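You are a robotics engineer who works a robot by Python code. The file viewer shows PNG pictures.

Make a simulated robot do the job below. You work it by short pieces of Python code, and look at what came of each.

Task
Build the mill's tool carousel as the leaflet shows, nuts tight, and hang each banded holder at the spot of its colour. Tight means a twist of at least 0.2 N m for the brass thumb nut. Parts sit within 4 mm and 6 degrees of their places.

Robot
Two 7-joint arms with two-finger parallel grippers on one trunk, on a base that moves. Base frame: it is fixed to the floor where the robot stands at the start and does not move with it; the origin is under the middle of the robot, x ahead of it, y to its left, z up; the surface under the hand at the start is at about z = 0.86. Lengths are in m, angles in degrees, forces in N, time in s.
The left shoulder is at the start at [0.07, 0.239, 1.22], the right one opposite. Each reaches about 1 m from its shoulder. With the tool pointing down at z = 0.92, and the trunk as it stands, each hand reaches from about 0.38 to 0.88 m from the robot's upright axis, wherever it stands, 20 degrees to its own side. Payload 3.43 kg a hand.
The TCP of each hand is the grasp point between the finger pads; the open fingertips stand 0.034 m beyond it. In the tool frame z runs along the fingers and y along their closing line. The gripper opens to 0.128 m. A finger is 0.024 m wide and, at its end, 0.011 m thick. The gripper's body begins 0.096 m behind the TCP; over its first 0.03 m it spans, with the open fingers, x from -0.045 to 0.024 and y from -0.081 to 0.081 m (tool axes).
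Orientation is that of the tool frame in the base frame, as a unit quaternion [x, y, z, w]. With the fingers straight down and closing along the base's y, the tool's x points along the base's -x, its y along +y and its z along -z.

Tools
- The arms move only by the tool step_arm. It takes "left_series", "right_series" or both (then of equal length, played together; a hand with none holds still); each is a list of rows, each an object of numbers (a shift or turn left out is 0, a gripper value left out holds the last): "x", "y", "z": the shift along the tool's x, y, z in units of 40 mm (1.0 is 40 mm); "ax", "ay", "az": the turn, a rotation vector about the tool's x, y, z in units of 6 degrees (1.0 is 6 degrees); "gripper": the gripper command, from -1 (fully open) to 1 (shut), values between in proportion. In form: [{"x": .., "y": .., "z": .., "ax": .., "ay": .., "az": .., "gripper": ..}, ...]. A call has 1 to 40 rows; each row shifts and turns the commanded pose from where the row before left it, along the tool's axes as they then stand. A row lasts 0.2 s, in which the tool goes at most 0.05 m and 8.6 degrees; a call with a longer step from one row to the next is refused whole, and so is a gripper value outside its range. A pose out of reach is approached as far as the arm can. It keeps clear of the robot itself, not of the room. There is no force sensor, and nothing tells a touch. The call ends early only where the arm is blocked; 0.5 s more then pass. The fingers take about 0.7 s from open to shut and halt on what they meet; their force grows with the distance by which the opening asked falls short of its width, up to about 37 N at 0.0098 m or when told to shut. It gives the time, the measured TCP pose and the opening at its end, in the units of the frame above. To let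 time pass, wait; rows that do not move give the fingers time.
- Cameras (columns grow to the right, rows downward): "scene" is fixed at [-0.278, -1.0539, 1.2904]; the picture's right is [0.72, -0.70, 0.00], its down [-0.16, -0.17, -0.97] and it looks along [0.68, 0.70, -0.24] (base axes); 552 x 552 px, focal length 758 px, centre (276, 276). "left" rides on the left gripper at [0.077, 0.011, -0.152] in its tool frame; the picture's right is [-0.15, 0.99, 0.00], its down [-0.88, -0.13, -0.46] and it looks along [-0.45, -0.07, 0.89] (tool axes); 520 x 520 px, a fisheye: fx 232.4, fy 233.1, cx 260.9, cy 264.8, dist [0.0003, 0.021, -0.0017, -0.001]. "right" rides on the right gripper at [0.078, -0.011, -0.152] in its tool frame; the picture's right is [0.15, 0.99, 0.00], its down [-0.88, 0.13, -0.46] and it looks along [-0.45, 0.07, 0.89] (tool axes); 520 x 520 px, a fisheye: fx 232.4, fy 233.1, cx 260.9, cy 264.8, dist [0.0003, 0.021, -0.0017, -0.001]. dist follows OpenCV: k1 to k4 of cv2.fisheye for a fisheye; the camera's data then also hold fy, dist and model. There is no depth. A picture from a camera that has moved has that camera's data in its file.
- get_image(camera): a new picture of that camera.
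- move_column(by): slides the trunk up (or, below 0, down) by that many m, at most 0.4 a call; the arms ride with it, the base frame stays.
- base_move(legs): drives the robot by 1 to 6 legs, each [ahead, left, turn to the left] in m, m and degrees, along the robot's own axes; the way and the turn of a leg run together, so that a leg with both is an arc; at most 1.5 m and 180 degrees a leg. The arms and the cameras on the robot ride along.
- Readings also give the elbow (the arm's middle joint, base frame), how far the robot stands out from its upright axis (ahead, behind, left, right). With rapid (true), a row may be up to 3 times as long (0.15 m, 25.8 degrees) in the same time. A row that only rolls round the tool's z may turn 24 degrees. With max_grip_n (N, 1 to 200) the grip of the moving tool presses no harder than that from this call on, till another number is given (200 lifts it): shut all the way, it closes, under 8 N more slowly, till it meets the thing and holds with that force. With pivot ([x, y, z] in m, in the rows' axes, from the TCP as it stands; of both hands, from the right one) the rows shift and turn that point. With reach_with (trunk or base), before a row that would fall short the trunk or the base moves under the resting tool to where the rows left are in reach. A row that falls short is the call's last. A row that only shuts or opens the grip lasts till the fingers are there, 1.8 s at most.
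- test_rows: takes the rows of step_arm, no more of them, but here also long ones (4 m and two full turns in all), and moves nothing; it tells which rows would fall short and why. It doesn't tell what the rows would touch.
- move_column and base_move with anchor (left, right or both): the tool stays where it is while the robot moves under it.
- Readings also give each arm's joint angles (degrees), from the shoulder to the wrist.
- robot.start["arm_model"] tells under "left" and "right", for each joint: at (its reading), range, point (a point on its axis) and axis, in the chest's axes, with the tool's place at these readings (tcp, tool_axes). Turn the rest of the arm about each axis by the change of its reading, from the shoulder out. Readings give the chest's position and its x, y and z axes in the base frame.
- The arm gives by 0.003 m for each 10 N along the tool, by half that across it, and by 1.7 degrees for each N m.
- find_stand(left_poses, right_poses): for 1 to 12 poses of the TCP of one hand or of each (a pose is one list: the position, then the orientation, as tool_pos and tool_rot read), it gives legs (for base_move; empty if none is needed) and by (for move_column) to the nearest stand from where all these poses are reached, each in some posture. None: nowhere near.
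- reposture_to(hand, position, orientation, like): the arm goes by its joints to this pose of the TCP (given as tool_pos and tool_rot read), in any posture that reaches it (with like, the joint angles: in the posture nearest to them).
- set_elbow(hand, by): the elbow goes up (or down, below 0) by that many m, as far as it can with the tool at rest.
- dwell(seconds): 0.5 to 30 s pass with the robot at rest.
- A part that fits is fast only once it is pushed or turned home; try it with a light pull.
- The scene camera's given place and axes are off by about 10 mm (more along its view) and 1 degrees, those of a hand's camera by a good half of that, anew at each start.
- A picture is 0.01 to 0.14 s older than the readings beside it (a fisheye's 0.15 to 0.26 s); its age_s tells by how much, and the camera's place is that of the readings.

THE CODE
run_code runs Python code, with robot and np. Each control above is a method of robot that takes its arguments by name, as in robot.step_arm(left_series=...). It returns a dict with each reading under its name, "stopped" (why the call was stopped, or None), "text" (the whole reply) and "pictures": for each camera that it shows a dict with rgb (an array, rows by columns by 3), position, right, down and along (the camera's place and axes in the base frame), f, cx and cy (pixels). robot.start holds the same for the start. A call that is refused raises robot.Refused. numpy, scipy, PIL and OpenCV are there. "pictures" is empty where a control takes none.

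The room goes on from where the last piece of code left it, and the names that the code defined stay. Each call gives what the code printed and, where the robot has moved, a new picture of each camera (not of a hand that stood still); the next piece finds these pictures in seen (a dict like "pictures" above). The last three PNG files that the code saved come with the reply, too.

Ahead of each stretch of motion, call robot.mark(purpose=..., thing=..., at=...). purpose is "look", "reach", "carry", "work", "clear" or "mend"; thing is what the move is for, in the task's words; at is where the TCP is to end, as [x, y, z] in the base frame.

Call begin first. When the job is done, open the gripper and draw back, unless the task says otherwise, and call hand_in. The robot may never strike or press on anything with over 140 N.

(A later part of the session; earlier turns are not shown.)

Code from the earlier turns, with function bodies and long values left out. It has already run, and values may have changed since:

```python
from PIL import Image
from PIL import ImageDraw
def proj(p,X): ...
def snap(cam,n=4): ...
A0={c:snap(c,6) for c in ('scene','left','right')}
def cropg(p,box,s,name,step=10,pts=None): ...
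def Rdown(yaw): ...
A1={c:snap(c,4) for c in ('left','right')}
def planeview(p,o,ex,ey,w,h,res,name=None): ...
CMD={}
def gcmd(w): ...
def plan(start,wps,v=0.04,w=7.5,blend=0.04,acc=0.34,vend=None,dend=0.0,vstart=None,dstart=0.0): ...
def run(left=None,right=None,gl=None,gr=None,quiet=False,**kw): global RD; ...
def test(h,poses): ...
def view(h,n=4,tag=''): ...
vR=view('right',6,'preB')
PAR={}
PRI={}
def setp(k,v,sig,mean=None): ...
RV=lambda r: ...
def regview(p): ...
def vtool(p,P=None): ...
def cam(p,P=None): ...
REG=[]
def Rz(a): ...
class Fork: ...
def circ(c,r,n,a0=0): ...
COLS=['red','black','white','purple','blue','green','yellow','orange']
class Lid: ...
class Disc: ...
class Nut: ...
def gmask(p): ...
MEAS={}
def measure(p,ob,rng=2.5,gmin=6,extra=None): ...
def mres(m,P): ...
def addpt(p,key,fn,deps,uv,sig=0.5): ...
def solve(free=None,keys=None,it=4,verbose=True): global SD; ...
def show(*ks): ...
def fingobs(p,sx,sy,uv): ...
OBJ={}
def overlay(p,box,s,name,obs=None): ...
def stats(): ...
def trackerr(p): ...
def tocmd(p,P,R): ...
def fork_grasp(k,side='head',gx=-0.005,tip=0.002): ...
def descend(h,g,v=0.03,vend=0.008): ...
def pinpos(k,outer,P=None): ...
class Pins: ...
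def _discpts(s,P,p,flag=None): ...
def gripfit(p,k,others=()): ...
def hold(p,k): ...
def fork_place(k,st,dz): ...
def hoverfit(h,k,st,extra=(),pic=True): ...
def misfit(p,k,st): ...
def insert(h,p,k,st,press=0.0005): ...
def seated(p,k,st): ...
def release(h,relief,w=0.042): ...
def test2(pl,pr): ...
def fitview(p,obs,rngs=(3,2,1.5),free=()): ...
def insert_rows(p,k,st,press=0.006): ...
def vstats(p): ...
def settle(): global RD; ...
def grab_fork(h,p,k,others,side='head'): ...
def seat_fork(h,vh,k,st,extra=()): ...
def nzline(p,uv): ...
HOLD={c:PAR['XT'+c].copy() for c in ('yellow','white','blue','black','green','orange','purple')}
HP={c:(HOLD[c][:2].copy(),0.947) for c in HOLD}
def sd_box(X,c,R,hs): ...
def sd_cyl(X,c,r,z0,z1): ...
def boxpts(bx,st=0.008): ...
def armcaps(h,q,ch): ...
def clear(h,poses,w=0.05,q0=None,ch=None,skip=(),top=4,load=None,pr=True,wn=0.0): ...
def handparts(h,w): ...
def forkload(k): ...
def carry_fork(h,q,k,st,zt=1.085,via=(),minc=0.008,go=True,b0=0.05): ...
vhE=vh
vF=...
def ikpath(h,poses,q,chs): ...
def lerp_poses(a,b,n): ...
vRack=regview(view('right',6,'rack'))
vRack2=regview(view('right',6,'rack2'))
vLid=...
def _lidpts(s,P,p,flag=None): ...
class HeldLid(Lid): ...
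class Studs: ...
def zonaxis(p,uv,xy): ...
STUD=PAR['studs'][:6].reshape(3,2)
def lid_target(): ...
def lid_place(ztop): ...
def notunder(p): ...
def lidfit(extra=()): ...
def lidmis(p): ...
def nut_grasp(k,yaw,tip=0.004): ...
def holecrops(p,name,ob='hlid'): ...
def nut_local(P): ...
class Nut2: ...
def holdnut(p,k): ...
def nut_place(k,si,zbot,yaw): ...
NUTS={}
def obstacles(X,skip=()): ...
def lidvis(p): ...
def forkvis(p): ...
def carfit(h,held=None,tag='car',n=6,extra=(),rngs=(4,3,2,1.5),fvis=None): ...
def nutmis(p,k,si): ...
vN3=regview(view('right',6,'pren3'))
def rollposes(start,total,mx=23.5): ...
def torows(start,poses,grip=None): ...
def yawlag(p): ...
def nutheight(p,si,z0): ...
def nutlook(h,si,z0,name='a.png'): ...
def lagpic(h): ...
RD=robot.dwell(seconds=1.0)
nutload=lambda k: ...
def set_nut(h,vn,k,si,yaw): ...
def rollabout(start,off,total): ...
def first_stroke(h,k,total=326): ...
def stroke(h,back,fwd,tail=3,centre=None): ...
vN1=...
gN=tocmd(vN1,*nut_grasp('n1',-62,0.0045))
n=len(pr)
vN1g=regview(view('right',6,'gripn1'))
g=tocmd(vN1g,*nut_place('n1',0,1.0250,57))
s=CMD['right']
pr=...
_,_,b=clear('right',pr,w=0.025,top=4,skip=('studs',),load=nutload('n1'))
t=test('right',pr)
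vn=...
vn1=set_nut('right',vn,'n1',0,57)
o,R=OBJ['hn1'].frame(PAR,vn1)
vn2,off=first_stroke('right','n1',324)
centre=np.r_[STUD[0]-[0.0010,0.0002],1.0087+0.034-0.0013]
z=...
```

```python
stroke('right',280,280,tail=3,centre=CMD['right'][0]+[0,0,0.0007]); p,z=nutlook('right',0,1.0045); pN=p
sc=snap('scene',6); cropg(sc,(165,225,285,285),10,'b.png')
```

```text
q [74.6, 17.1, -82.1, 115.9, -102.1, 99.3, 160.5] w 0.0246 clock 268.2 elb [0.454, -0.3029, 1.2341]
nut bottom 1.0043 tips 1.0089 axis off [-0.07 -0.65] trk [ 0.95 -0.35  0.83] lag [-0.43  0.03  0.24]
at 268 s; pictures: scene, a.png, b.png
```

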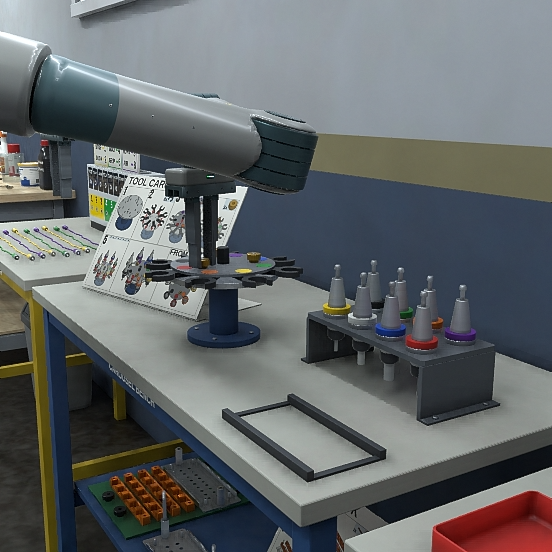

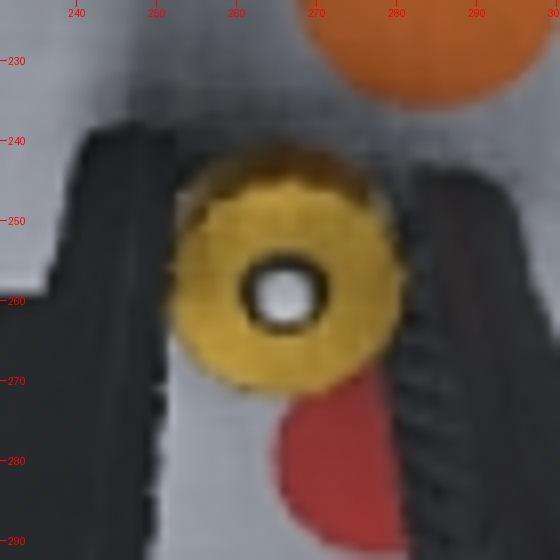

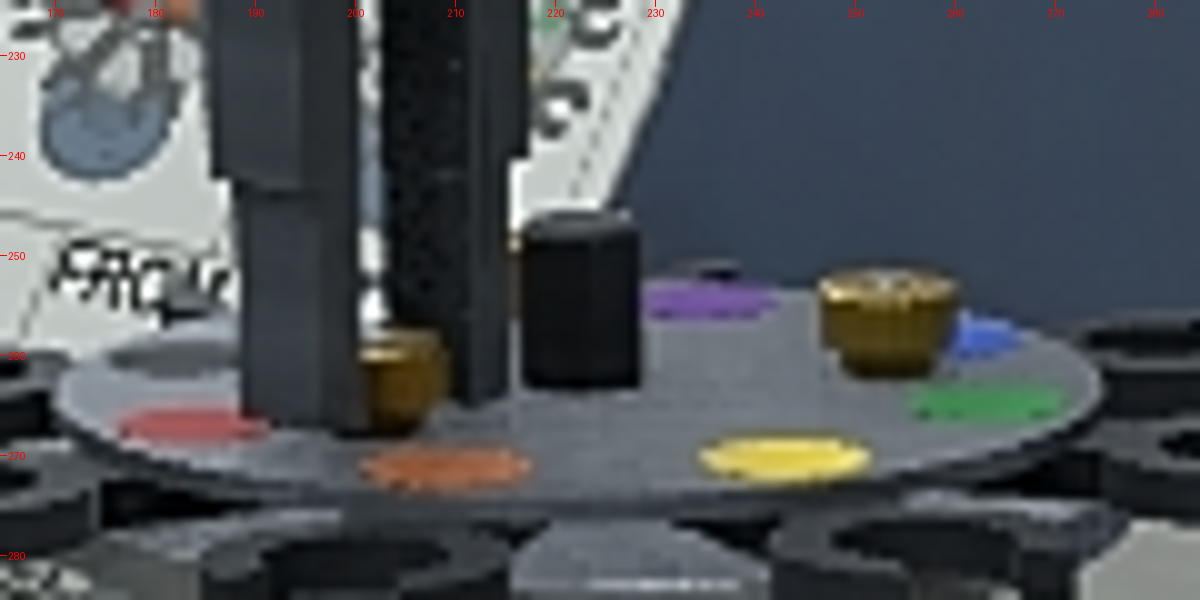

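```python
NUTS[0]=True
sc=snap('scene',10); scR=dict(cam(A0['scene'])); scR['rgb']=sc['rgb']
ims=[]
for k in ('yellow','white','blue'):
    a=HOLD[k]; d=np.r_[a[:2]-scR['position'][:2],0]; d/=np.linalg.norm(d); ex=np.array([d[1],-d[0],0])
    im=planeview(scR,np.r_[a[:2],1.045]-0.035*ex,ex,np.array([0,0,-1.]),0.07,0.185,0.00016); I=Image.fromarray(im); dr=ImageDraw.Draw(I)
    for z in np.arange(0.87,1.045,0.01): r=(1.045-z)/0.00016; dr.line([(0,r),(10,r)],fill=(255,0,0)); dr.text((12,r-5),'%.2f'%z,fill=(255,0,0))
    for x in np.arange(-0.03,0.031,0.005):
        c=(0.035+x)/0.00016
        for r in (0,700,800,900): dr.line([(c,r),(c,r+(12 if abs(x)<1e-6 else 6))],fill=(255,0,0))
    ims.append(np.array(I))
Image.fromarray(np.hstack(ims)).save('a.png')
cropg(vR,(0,240,200,420),6,'b.png')
```

```text
at 268 s; pictures: a.png, b.png
```

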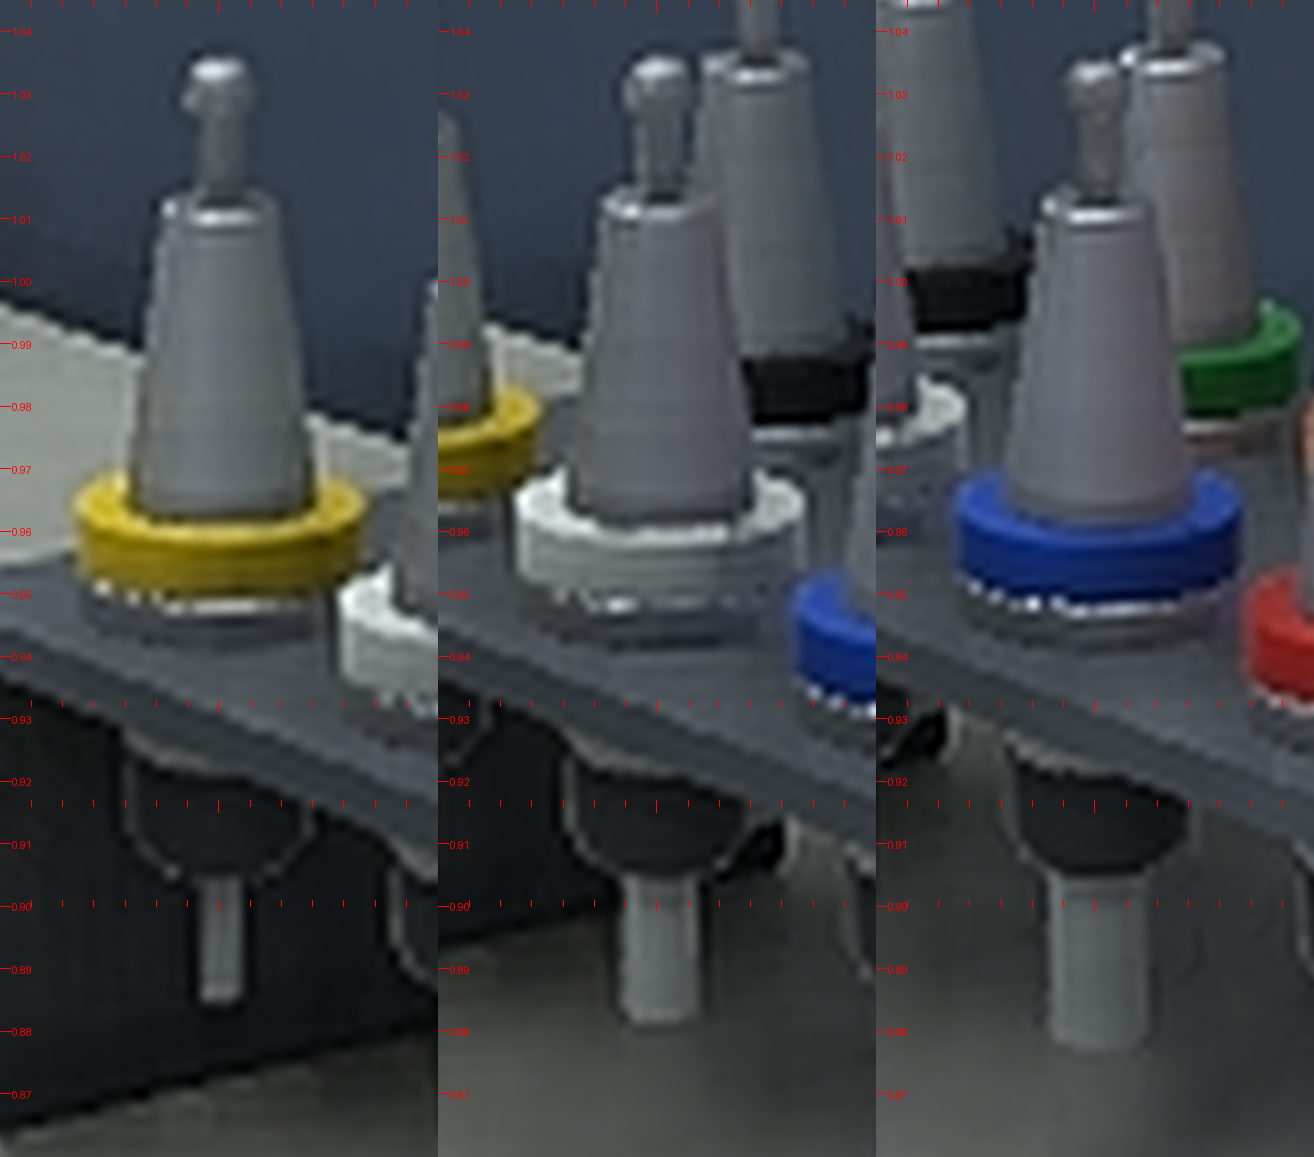

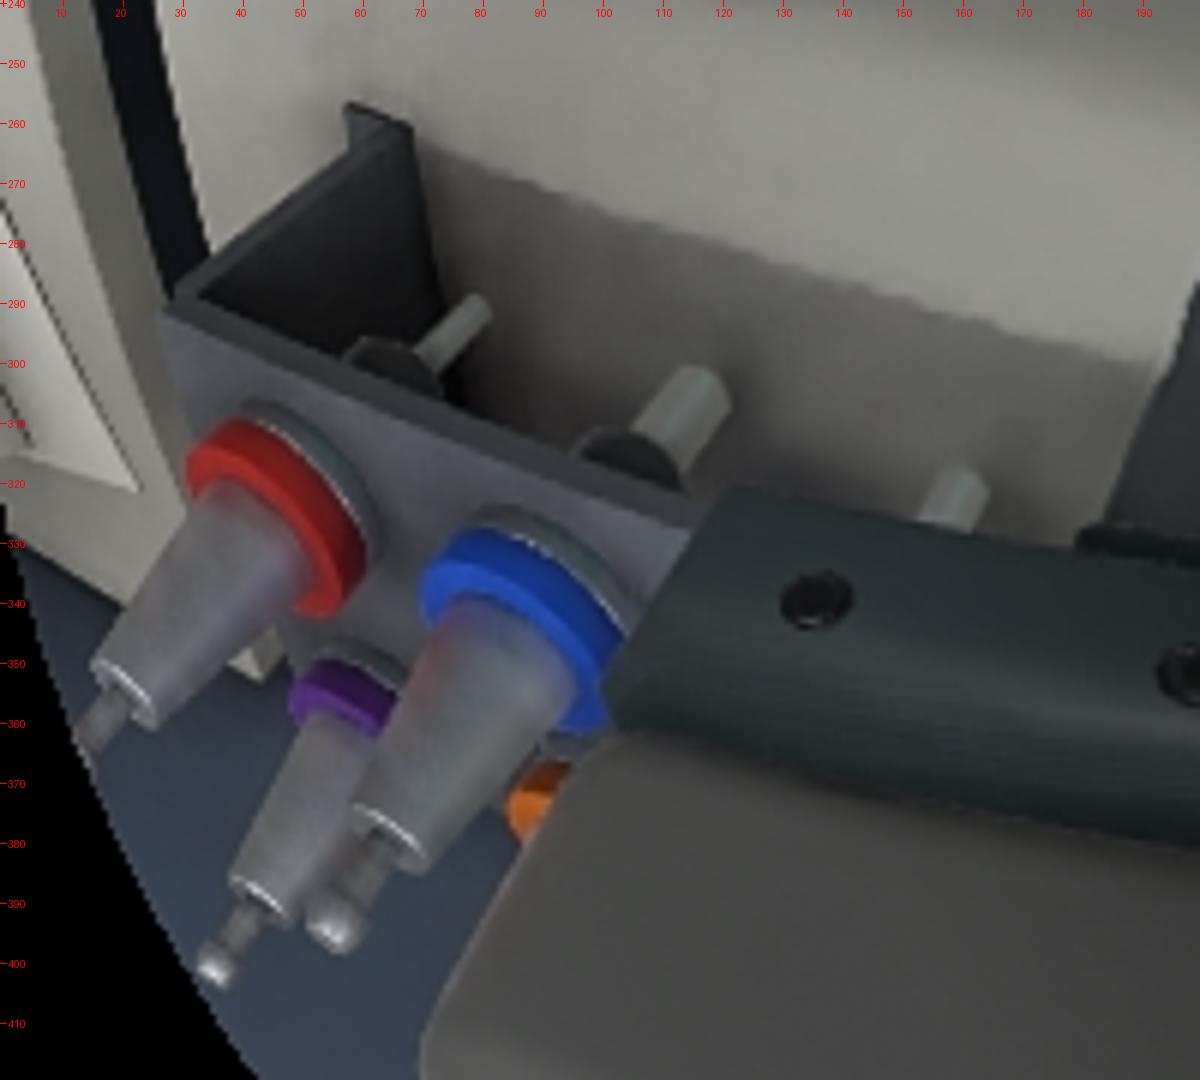

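```python
setp('hshape',[0.0235,0.009,0.0088,0.0475],[0.001,0.001,0.0007,0.001]); setp('rackz',[0.9645],0.002)
def conehide(X,c,o,R,pad=0.0012):
    # True where the line of sight to X passes the taper or the stud of a holder whose band top is at o
    cl=(c-o)@R; Xl=(X-o)@R; hid=np.zeros(len(X),bool)
    for z in np.linspace(0.0005,0.070,36):
        r=(0.0158-0.0068*z/0.0475 if z<0.0475 else 0.0055)+pad
        t=(z-cl[2])/(Xl[:,2]-cl[2]); Q=cl+(Xl-cl)*t[:,None]; hid|=(np.hypot(Q[:,0],Q[:,1])<r)&(z>Xl[:,2]+0.001)&(t>0)
    return hid
class Holder:
    # origin: centre of the band's top face
    def __init__(s,name,mode): s.name=name; s.mode=mode; s.deps=[name,'hshape']+(['rackz'] if mode=='rack' else [])
    def frame(s,P,p):
        v=P[s.name]
        if s.mode=='rack': return np.r_[v[:2],P['rackz'][0]],np.eye(3)
        if s.mode=='world': return v[:3],RV([v[3],v[4],0])
        tp,tR=vtool(p,P); return tp+tR@v[:3],tR@RV([v[3],v[4],0])@s.R0
    def pts(s,P,p,flag=None):
        o,R=s.frame(P,p); r,hb,rt,ht=P['hshape']; X1,N1=circ([0,0,0],r,40); X2,_=circ([0,0,-hb],r,40); X3,N3=circ([0,0,ht],rt,16)
        X=o+np.vstack([X1,X2,X3])@R.T; N=np.vstack([N1,N1,N3])@R.T
        if flag is None:
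            c=cam(p,P); near=((c['position']-X[:40])*N[:40]).sum(1)>0; uv=proj(c,X[:40]); t=proj(c,X[:40]+1e-4*np.cross(R[:,2],N[:40]))-uv; t/=np.linalg.norm(t,axis=1)[:,None]
            dd=proj(c,X[40:80])-uv; wd=np.abs(dd[:,0]*t[:,1]-dd[:,1]*t[:,0])
            flag=np.r_[near&(wd<2.8)&(wd>0.4),~near|(wd<2.8),np.zeros(16,bool)]|conehide(X,c['position'],o,R)
        return X,N,flag,np.where(flag,np.nan,0),np.r_[np.full(80,6),np.full(16,1)]
INRACK=list(HOLD); HUNG={}
for k in HOLD: setp('r'+k,HOLD[k][:2],0.004); OBJ['r'+k]=Holder('r'+k,'rack')
def holdervis(me=None):
    def mk(p):
        def f(X,uv,K):
            c=cam(p)['position']; ok=np.ones(len(X),bool)
            for nm in ['r'+k for k in INRACK]+list(HUNG.values())+([HELD[0]] if HELD else []):
                if nm==me: continue
                o,R=OBJ[nm].frame(PAR,p); ok&=~conehide(X,c,o,R,0.002); cl=(c-o)@R; Xl=(X-o)@R
                lows=[(0,0.0255),(-0.008,0.0255),(-0.016,0.024)]+([(z,0.017) for z in np.arange(-0.022,-0.058,-0.006)]+[(z,0.01) for z in np.arange(-0.06,-0.09,-0.005)] if nm[0]!='r' else [])
                for z,r in lows:
                    t=(z-cl[2])/(Xl[:,2]-cl[2]); Q=cl+(Xl-cl)*t[:,None]; ok&=~((np.hypot(Q[:,0],Q[:,1])<r)&(z>Xl[:,2]-0.001))
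            return ok
        return f
    return mk
HELD=[]
vGh=[q for q in REG if q['tag']=='hoverG'][0]; vHh=[q for q in REG if q['tag']=='hoverH'][0]
fitview(vRack,['lid','n3'],(3,2)); fitview(vRack2,['lid','n3'],(3,2))
hv=[A1['right'],vRack,vRack2,vF,vN3,vLid,vGh,vHh,A0['scene'],vhE]
for rng in (2.5,2,1.5):
    for q in hv:
        for k in HOLD: measure(q,OBJ['r'+k],rng,extra=holdervis('r'+k)(q))
    solve(free=['r'+k for k in HOLD]+['hshape','rackz']+[q['id'] for q in hv[:-2]],it=2)
show('hshape','rackz',*['r'+k for k in HOLD])
overlay(vRack2,(320,140,460,300),6,'a.png',['r'+k for k in HOLD]); overlay(vF,(0,170,220,370),5,'b.png',['r'+k for k in HOLD])
```

```text
hshape [0.023  0.0094 0.0089 0.0476] +- [0.     0.     0.     0.0001]
rackz [0.9647] +- [0.]
ryellow [ 0.666  -0.2404] +- [0. 0.]
rwhite [ 0.65   -0.3085] +- [0.0001 0.0001]
rblue [ 0.6344 -0.3767] +- [0.0001 0.0001]
rblack [ 0.7401 -0.2582] +- [0.0001 0.0001]
rgreen [ 0.724  -0.3262] +- [0.0001 0.0001]
rorange [ 0.7081 -0.3941] +- [0.0001 0.0001]
rpurple [ 0.6925 -0.4624] +- [0.0001 0.0001]
rred [ 0.6183 -0.4448] +- [0.0001 0.0001]
at 268 s; pictures: a.png, b.png
```

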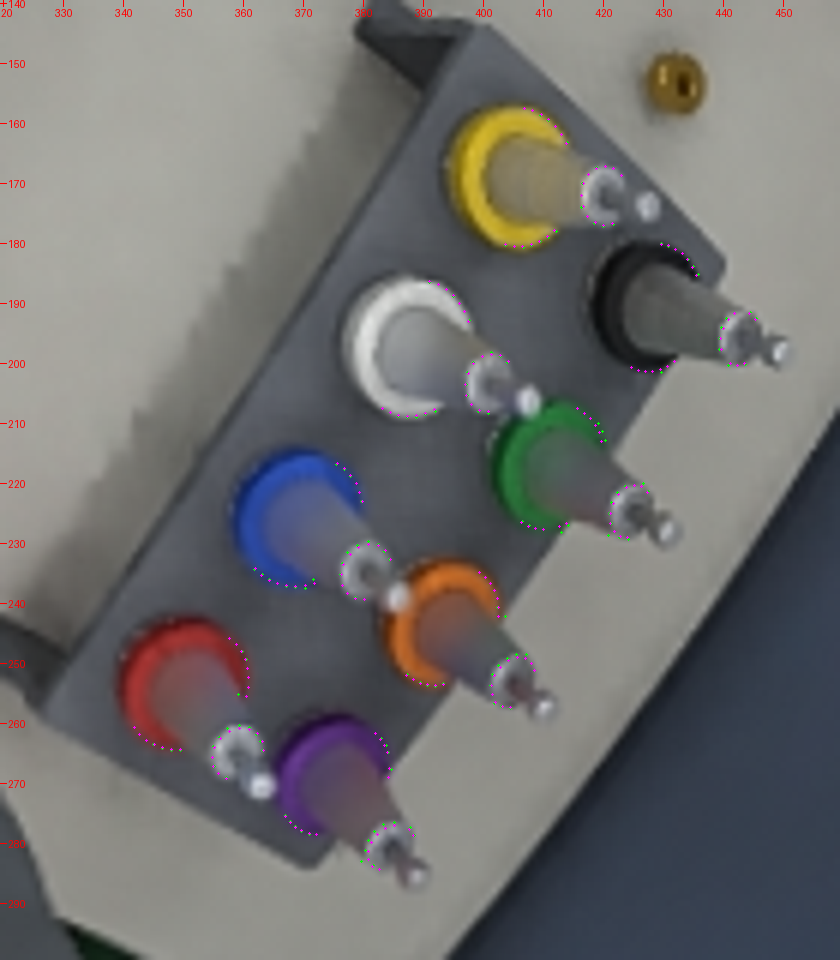

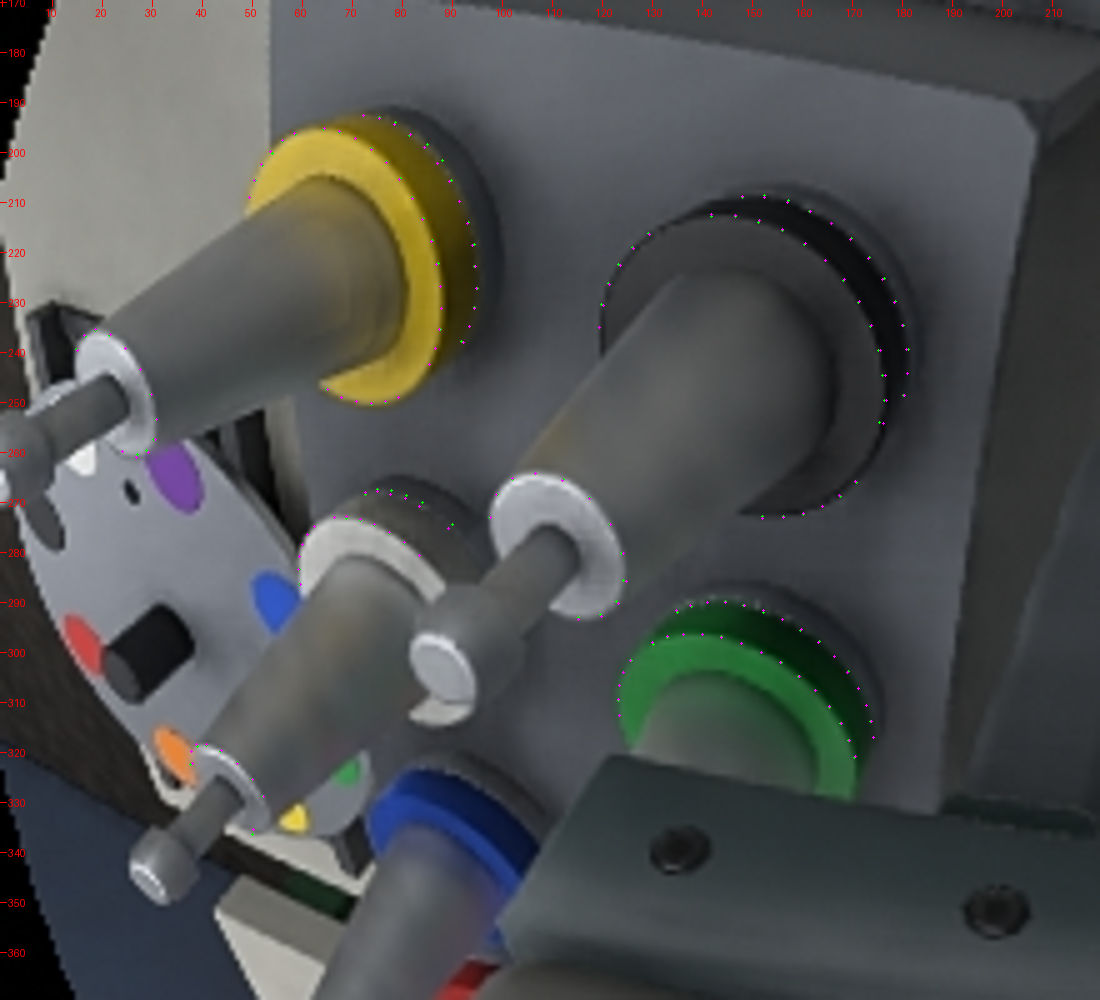

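```python
for k in HOLD: HP[k]=(PAR['r'+k].copy(),0.948)
STN={c:i for i,c in enumerate(COLS)}
def forkcentre(st):
    v=PAR['p%d'%st]; return v[:2]+PAR['fshape'][2]*np.array([np.cos(v[2]),np.sin(v[2])])
for c in COLS:
    l=PAR['lidp']; a=l[3]-STN[c]*np.pi/4; print(c,np.round(forkcentre(STN[c]),4),np.round(l[:2]+0.128*np.array([np.cos(a),np.sin(a)]),4))
TRK=np.array([0.0008,0.0003,0.0010])
def fetch(k,yaw,lead,zt=1.135,w=8,rapid=False,go=True,via=()):
    """lead: (poses, grip dict, start pose) of the release that comes first"""
    rel,gr,n=lead; g=(np.r_[PAR['r'+k],PAR['rackz'][0]-0.009+0.034]-TRK,Rdown(yaw))
    ps=rel+plan(n,[([n[0][0],n[0][1],zt],n[1])]+list(via)+[([g[0][0],g[0][1],max(1.105,zt-0.015)],g[1]),g],w=w,blend=[0.025]+[0.05]*len(via)+[0.035],vstart=0.015,dstart=0.015,vend=0.012,dend=0.004)
    gr=dict(gr); gr[len(rel)+7]=0.062
    _,_,b=clear('right',ps[len(rel)+4:],w=0.062,top=4); t=test('right',ps)
    if not(t.startswith('every') and b[0][1][0]>0.004 and go): print(t); return None
    robot.mark(purpose="reach",thing=k+" banded holder",at=list(map(float,g[0])))
    gr[len(ps)+1]=0; run(right=ps+[ps[-1]]*2,gr=gr,rapid=rapid)
    p=regview(view('right',6,'grip'+k)); INRACK.remove(k); HP.pop(k)
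    nm='H'+k; tp,tR=vtool(p); v=tR.T@(np.r_[PAR['r'+k],PAR['rackz'][0]]-tp); v[1]=0
    setp(nm,np.r_[v,0,0],[0.003,0.0004,0.002,0.006,0.006]); OBJ[nm]=Holder(nm,'hand'); OBJ[nm].R0=tR.T; HELD[:]=[nm]
    MEAS[(p['id'],'onrack')]=dict(p=p,fn=lambda P:np.array([(OBJ[nm].frame(P,p)[0][2]-P['rackz'][0])/0.0002]),deps=[p['id'],nm])
    for rng in (3.5,2.5,1.5):
        measure(p,OBJ[nm],rng,gmin=4)
        for o in INRACK: measure(p,OBJ['r'+o],rng,extra=holdervis('r'+o)(p))
        solve(free=[p['id'],nm],it=2)
    print(nm,np.round(PAR[nm]*1e3,2),'sd',np.round(SD[nm]*1e3,2),'trk',np.round(trackerr(p)[0]*1e3,2)); vstats(p); overlay(p,(130,130,400,345),4,'a.png')
    return p
s=CMD['right']
pg=fetch('white',-146,([s],{0:0.046},s),zt=1.105,w=10,rapid=True)
```

```text
red [0.5135 0.0475] [0.5128 0.0471]
black [0.5706 0.1267] [0.5699 0.1267]
white [0.6676 0.1424] [0.6666 0.1426]
purple [0.7466 0.0846] [0.7462 0.0854]
blue [ 0.7624 -0.0121] [ 0.762  -0.0113]
green [ 0.7053 -0.0911] [ 0.7049 -0.0908]
yellow [ 0.6086 -0.1067] [ 0.6082 -0.1067]
orange [ 0.529 -0.049] [ 0.5286 -0.0495]
ik err 0.0000 q [  74.   40.  -83.   88. -102.   86.  -10.] [(('finger', 'white'), 7, 14), (('finger', 'rack'), 8, 15), (('finger', 'blue'), 15, 14), (('finger', 'yellow'), 16, 14)]
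rows 23 clock 273.8
right pos [ 0.6513 -0.3073  0.9902] yaw -145.9 err mm [2.1 1.5 1.5] deg [-0.4   0.12  0.08] w 0.0458 q [75.5, 40.2, -84.1, 88.8, -101.2, 86.3, -8.6] elb [0.3311, -0.4206, 1.2576]
Hwhite [-1.520e+00 -2.000e-02  2.492e+01  5.000e-01  5.810e+00] sd [0.11 0.1  0.21 3.16 3.35] trk [2.45 1.13 0.93]
[('Hwhite', 34, 0.26), ('ryellow', 31, 0.46), ('rblue', 14, 0.26), ('rblack', 45, 0.35), ('rgreen', 40, 0.41), ('rorange', 42, 0.21), ('rpurple', 21, 0.3)]
at 274 s; pictures: scene, right, a.png
```

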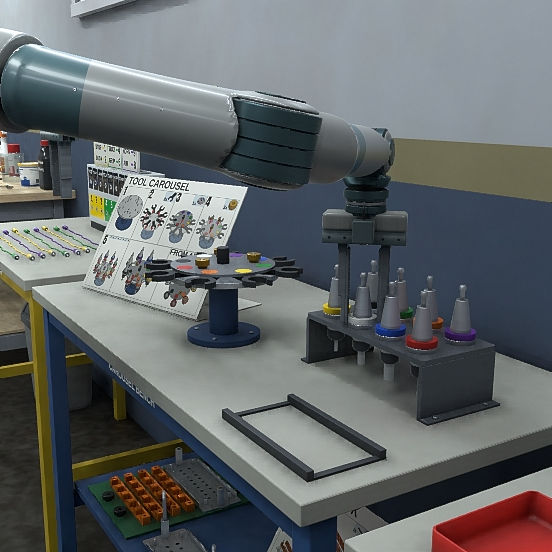

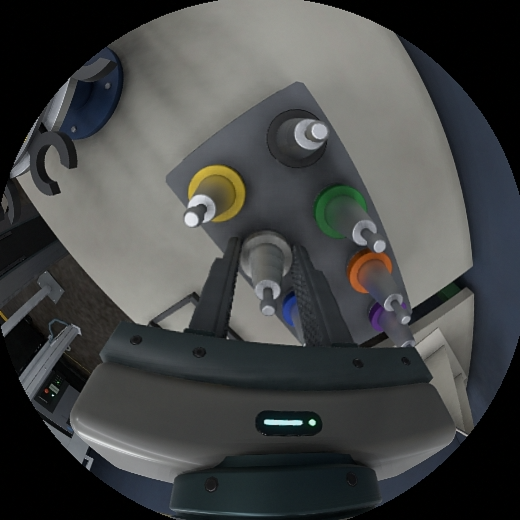

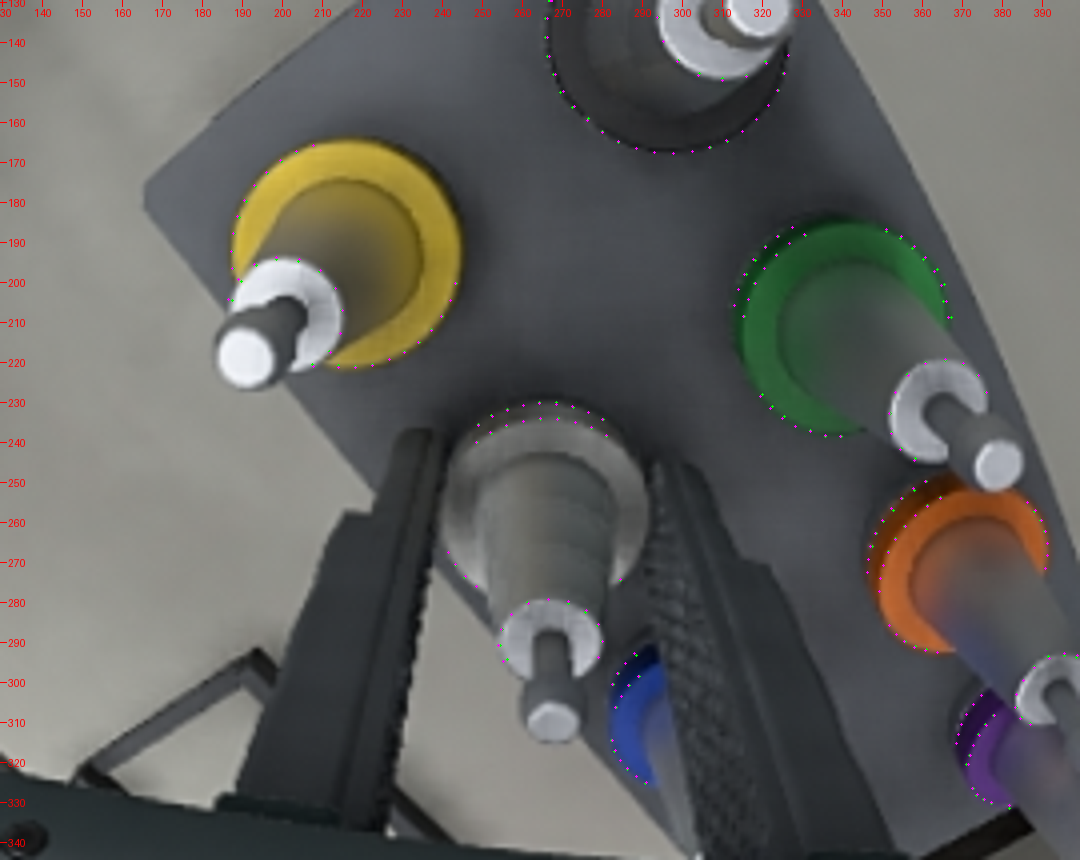

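```python
FT=PAR['disc'][2]+0.010
def holder_place(k,zband,yaw):
    v=PAR['H'+k]; Rl=RV([v[3],v[4],0])@OBJ['H'+k].R0; ax=Rl[:,2]; tR=Rdown(yaw); w=tR@ax
    r=np.cross(w,[0,0,1]); tR=RV(r)@tR
    return np.r_[forkcentre(STN[k]),zband]-tR@v[:3],tR
def holderload(k):
    v=PAR['H'+k]; Rl=RV([v[3],v[4],0])@OBJ['H'+k].R0
    return np.vstack([v[:3]+circ([0,0,z],r,12)[0]@Rl.T for z,r in ((0,0.023),(-0.016,0.023),(-0.03,0.015),(-0.05,0.015),(-0.058,0.009),(-0.075,0.008),(-0.095,0.008))])
def hfit(k,tag):
    nm='H'+k; p=carfit('right',nm,tag,fvis=holdervis(None)); return p
def hmis(p,k):
    o,R=OBJ['H'+k].frame(PAR,p); c=forkcentre(STN[k]); b=o-0.05*R[:,2]
    print('band-fork',np.round((o[:2]-c)*1e3,2),'collet-fork',np.round((b[:2]-c)*1e3,2),'flange over fork %.1f'%((o[2]-0.0165-FT)*1e3),'tilt',np.round(np.degrees(R[:2,2]),2),'held',np.round(PAR['H'+k]*1e3,2),'trk',np.round(trackerr(p)[0]*1e3,2))
def carry_holder(pg,k,yaw,zt=1.185,via=()):
    e,E=trackerr(pg); P,R=holder_place(k,FT+0.006+0.0575,yaw); g=(P-TRK,E.T@R); s=CMD['right']
    ps=plan(s,[([s[0][0],s[0][1],zt],s[1])]+list(via)+[([g[0][0],g[0][1],zt],g[1]),g],v=0.04,blend=[0.04]+[0.06]*len(via)+[0.04],vstart=0.014,dstart=0.02,vend=0.012,dend=0.005)
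    zs=np.array([a[0][2] for a in ps]); i0=int(np.argmax(zs>1.10))
    _,_,b=clear('right',ps[i0:],w=0.046,load=holderload(k),top=4,skip=('fork%d'%STN[k],)); t=test('right',ps)
    if not(t.startswith('every') and b[0][1][0]>0.006): print(t); return None
    robot.mark(purpose="carry",thing=k+" banded holder",at=list(map(float,g[0]-[0,0,0.047])))
    run(right=ps+[ps[-1]]*2)
    MEAS.pop((pg['id'],'onrack'),None); PRI['H'+k][0][:]=PAR['H'+k]; PRI['H'+k][1][:]=[0.001,0.0004,0.0005,0.006,0.01]
    for key in list(MEAS):
        if key[1]=='H'+k: MEAS.pop(key)
    p=hfit(k,'hover'+k); hmis(p,k); vstats(p); overlay(p,(100,70,420,345),4,'a.png'); return p
ph=carry_holder(pg,'white',-110)
```

```text
ik err 0.0001 q [ 85.  -4. -87.  91. -95.  94.   2.] [(('load', 'disc'), 16, 16), (('load', 'lid'), 17, 16), (('load', 'knob'), 31, 9), (('load', 'yellow'), 32, 3)]
rows 24 clock 278.7
right pos [0.6691 0.1467 1.0866] yaw -110.0 err mm [1.7 2.9 1.3] deg [-0.27  0.04  0.13] w 0.0458 q [87.5, -4.0, -89.8, 91.8, -92.8, 91.0, 2.7] elb [0.5365, -0.1639, 1.3251]
band-fork [0.81 1.61] collet-fork [0.93 1.47] flange over fork 47.2 tilt [-0.13  0.16] held [-1.65 -0.03 24.93 -1.81  6.55] trk [1.66 2.1  1.17]
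[('p0', 28, 0.1), ('p2', 15, 0.28), ('p1', 45, 0.17), ('p4', 14, 0.14), ('p3', 35, 0.1), ('Hwhite', 31, 0.4)]
at 279 s; pictures: scene, right, a.png
```

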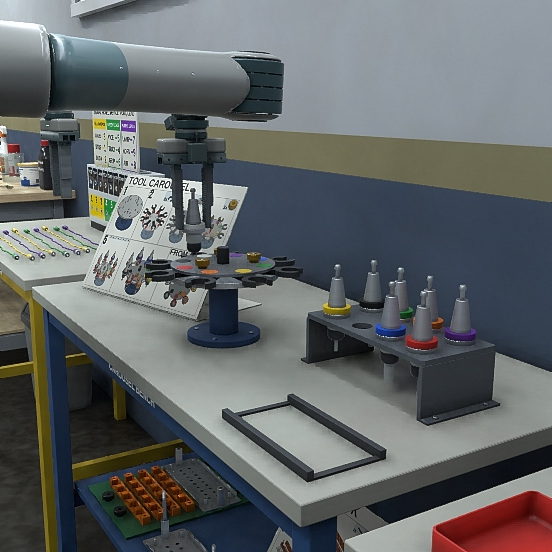

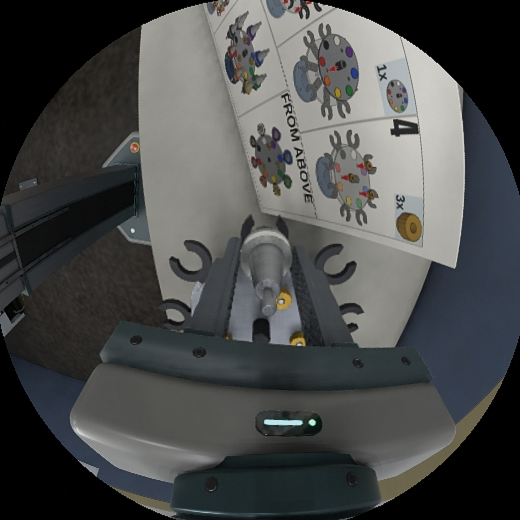

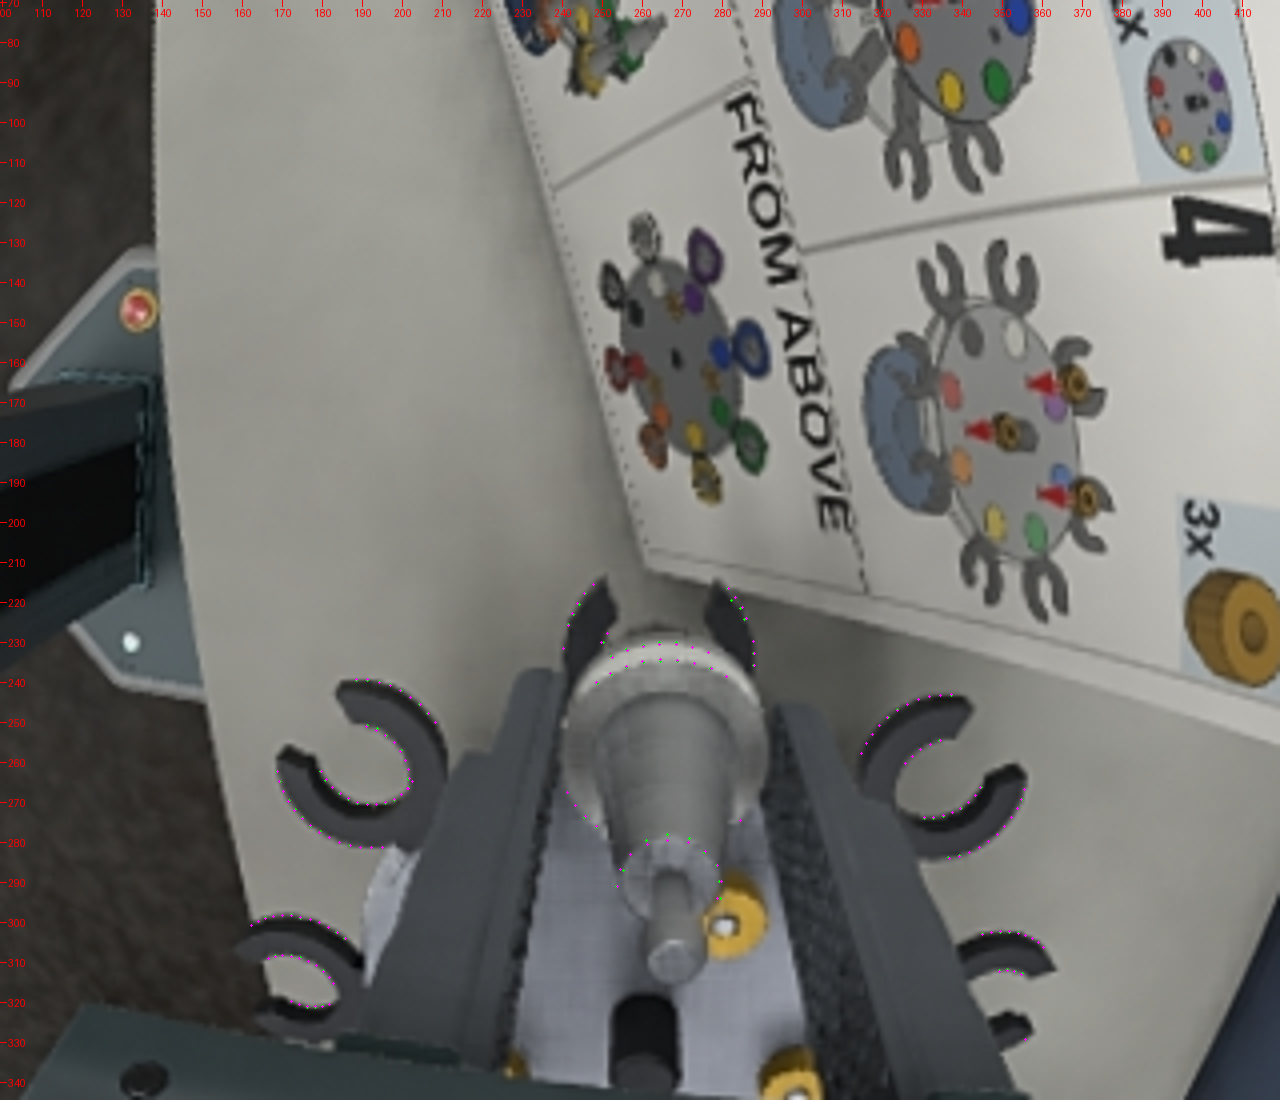

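```python
def hang(ph,k,yaw,press=0.003):
    g1=tocmd(ph,*holder_place(k,FT+0.003+0.0575,yaw)); g2=tocmd(ph,*holder_place(k,FT+0.0165-press,yaw))
    ps=[g1]+[(g1[0]+(g2[0]-g1[0])*t,g2[1]) for t in (0.1,0.25,0.45,0.65,0.8,0.91,1,1,1)]
    robot.mark(purpose="carry",thing=k+" banded holder",at=list(map(float,g2[0]+[0,0,press])))
    run(right=ps)
    for key in list(MEAS):
        if key[1]=='H'+k: MEAS.pop(key)
    PRI['H'+k][0][:]=PAR['H'+k]
    p=hfit(k,'hung'+k); hmis(p,k); cropg(p,(130,130,400,345),4,'a.png'); return p
pi=hang(ph,'white',-110)
```

```text
rows 10 clock 280.8
right pos [0.6685 0.1431 1.0397] yaw -110.3 err mm [1.9 1.  4.6] deg [-0.02 -0.09  0.05] w 0.0458 q [83.8, -3.5, -92.8, 91.5, -96.5, 87.8, 2.7] elb [0.5327, -0.1664, 1.2935]
band-fork [-0.06 -0.32] collet-fork [0.25 0.25] flange over fork 0.5 tilt [-0.36 -0.65] held [-1.54  0.12 24.77 -0.43 12.88] trk [1.29 1.61 4.51]
at 281 s; pictures: scene, right, a.png
```

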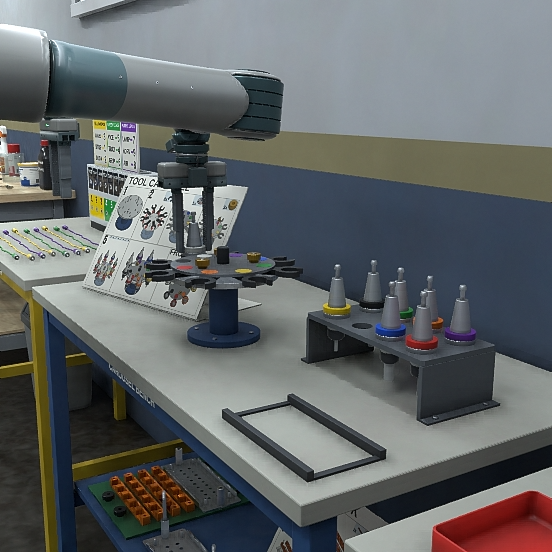

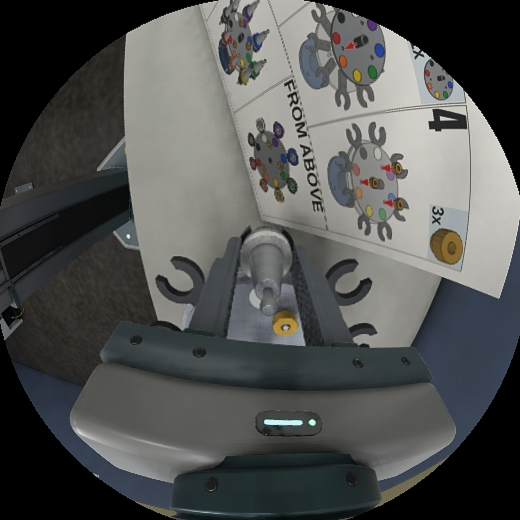

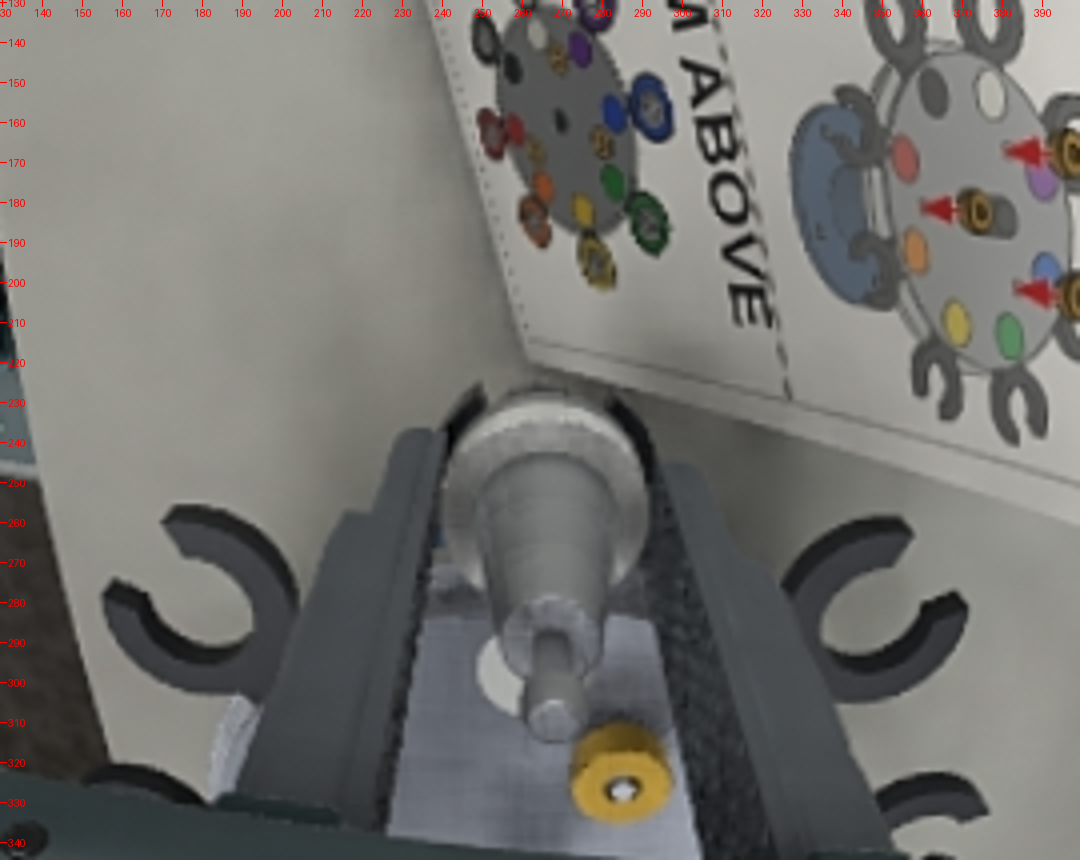

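```python
TRK=np.array([0.0016,0.0013,0.0011])
def let_go(k):
    nm='w'+k; setp(nm,np.r_[forkcentre(STN[k]),FT+0.0165,0,0],[0.003,0.003,0.003,0.05,0.05]); OBJ[nm]=Holder(nm,'world'); HUNG[k]=nm; HELD[:]=[]
    HP[k]=(forkcentre(STN[k]),FT)
    s=CMD['right']; n=(s[0]+[0,0,0.003],s[1]); return [n,n],{1:0.062},n
pg=fetch('purple',-146,let_go('white'),zt=1.14)
assert 0.044<RD['right_gripper_width']<0.048
ph=carry_holder(pg,'purple',-148)
```

```text
ik err 0.0001 q [ 79.  36. -88.  53. -94.  81. -39.] [(('finger', 'purple'), 7, 18), (('finger', 'rack'), 8, 19), (('finger', 'red'), 16, 18), (('finger', 'orange'), 17, 18)]
rows 28 clock 288.2
right pos [ 0.6922 -0.461   0.9912] yaw -145.7 err mm [1.3 2.7 2.6] deg [-0.18  0.19  0.33] w 0.0456 q [80.1, 36.5, -88.0, 55.8, -94.7, 82.3, -37.7] elb [0.3614, -0.4062, 1.2768]
Hpurple [-1.580e+00 -1.000e-02  2.574e+01  6.400e-01  1.300e-01] sd [0.12 0.1  0.24 3.22 3.25] trk [3.31 1.43 1.8 ]
[('Hpurple', 34, 0.22), ('ryellow', 37, 0.27), ('rblue', 49, 0.44), ('rblack', 34, 0.26), ('rgreen', 40, 0.43), ('rorange', 31, 0.54), ('rred', 15, 0.15)]
ik err 0.0000 q [ 88.  -2. -90.  77. -92.  90.  24.] [(('load', 'disc'), 14, 19), (('load', 'lid'), 15, 19), (('load', 'orange'), 29, 3), (('finger', 'leaflet'), 31, 19)]
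rows 27 clock 294.1
right pos [0.7477 0.0861 1.0869] yaw -148.5 err mm [1.3 1.9 0.9] deg [ 0.    0.13 -0.17] w 0.0456 q [87.8, -2.2, -89.6, 77.5, -92.6, 90.0, 25.3] elb [0.5285, -0.1766, 1.3277]
band-fork [-0.03  0.74] collet-fork [0.41 0.82] flange over fork 46.0 tilt [-0.51 -0.1 ] held [-1.32  0.1  25.97  1.99  4.52] trk [1.15 2.03 0.33]
[('p2', 13, 0.16), ('p1', 21, 0.24), ('p4', 25, 0.07), ('p3', 15, 0.13), ('Hpurple', 34, 0.17), ('lidp', 5, 0.22)]
at 294 s; pictures: scene, right, a.png
```

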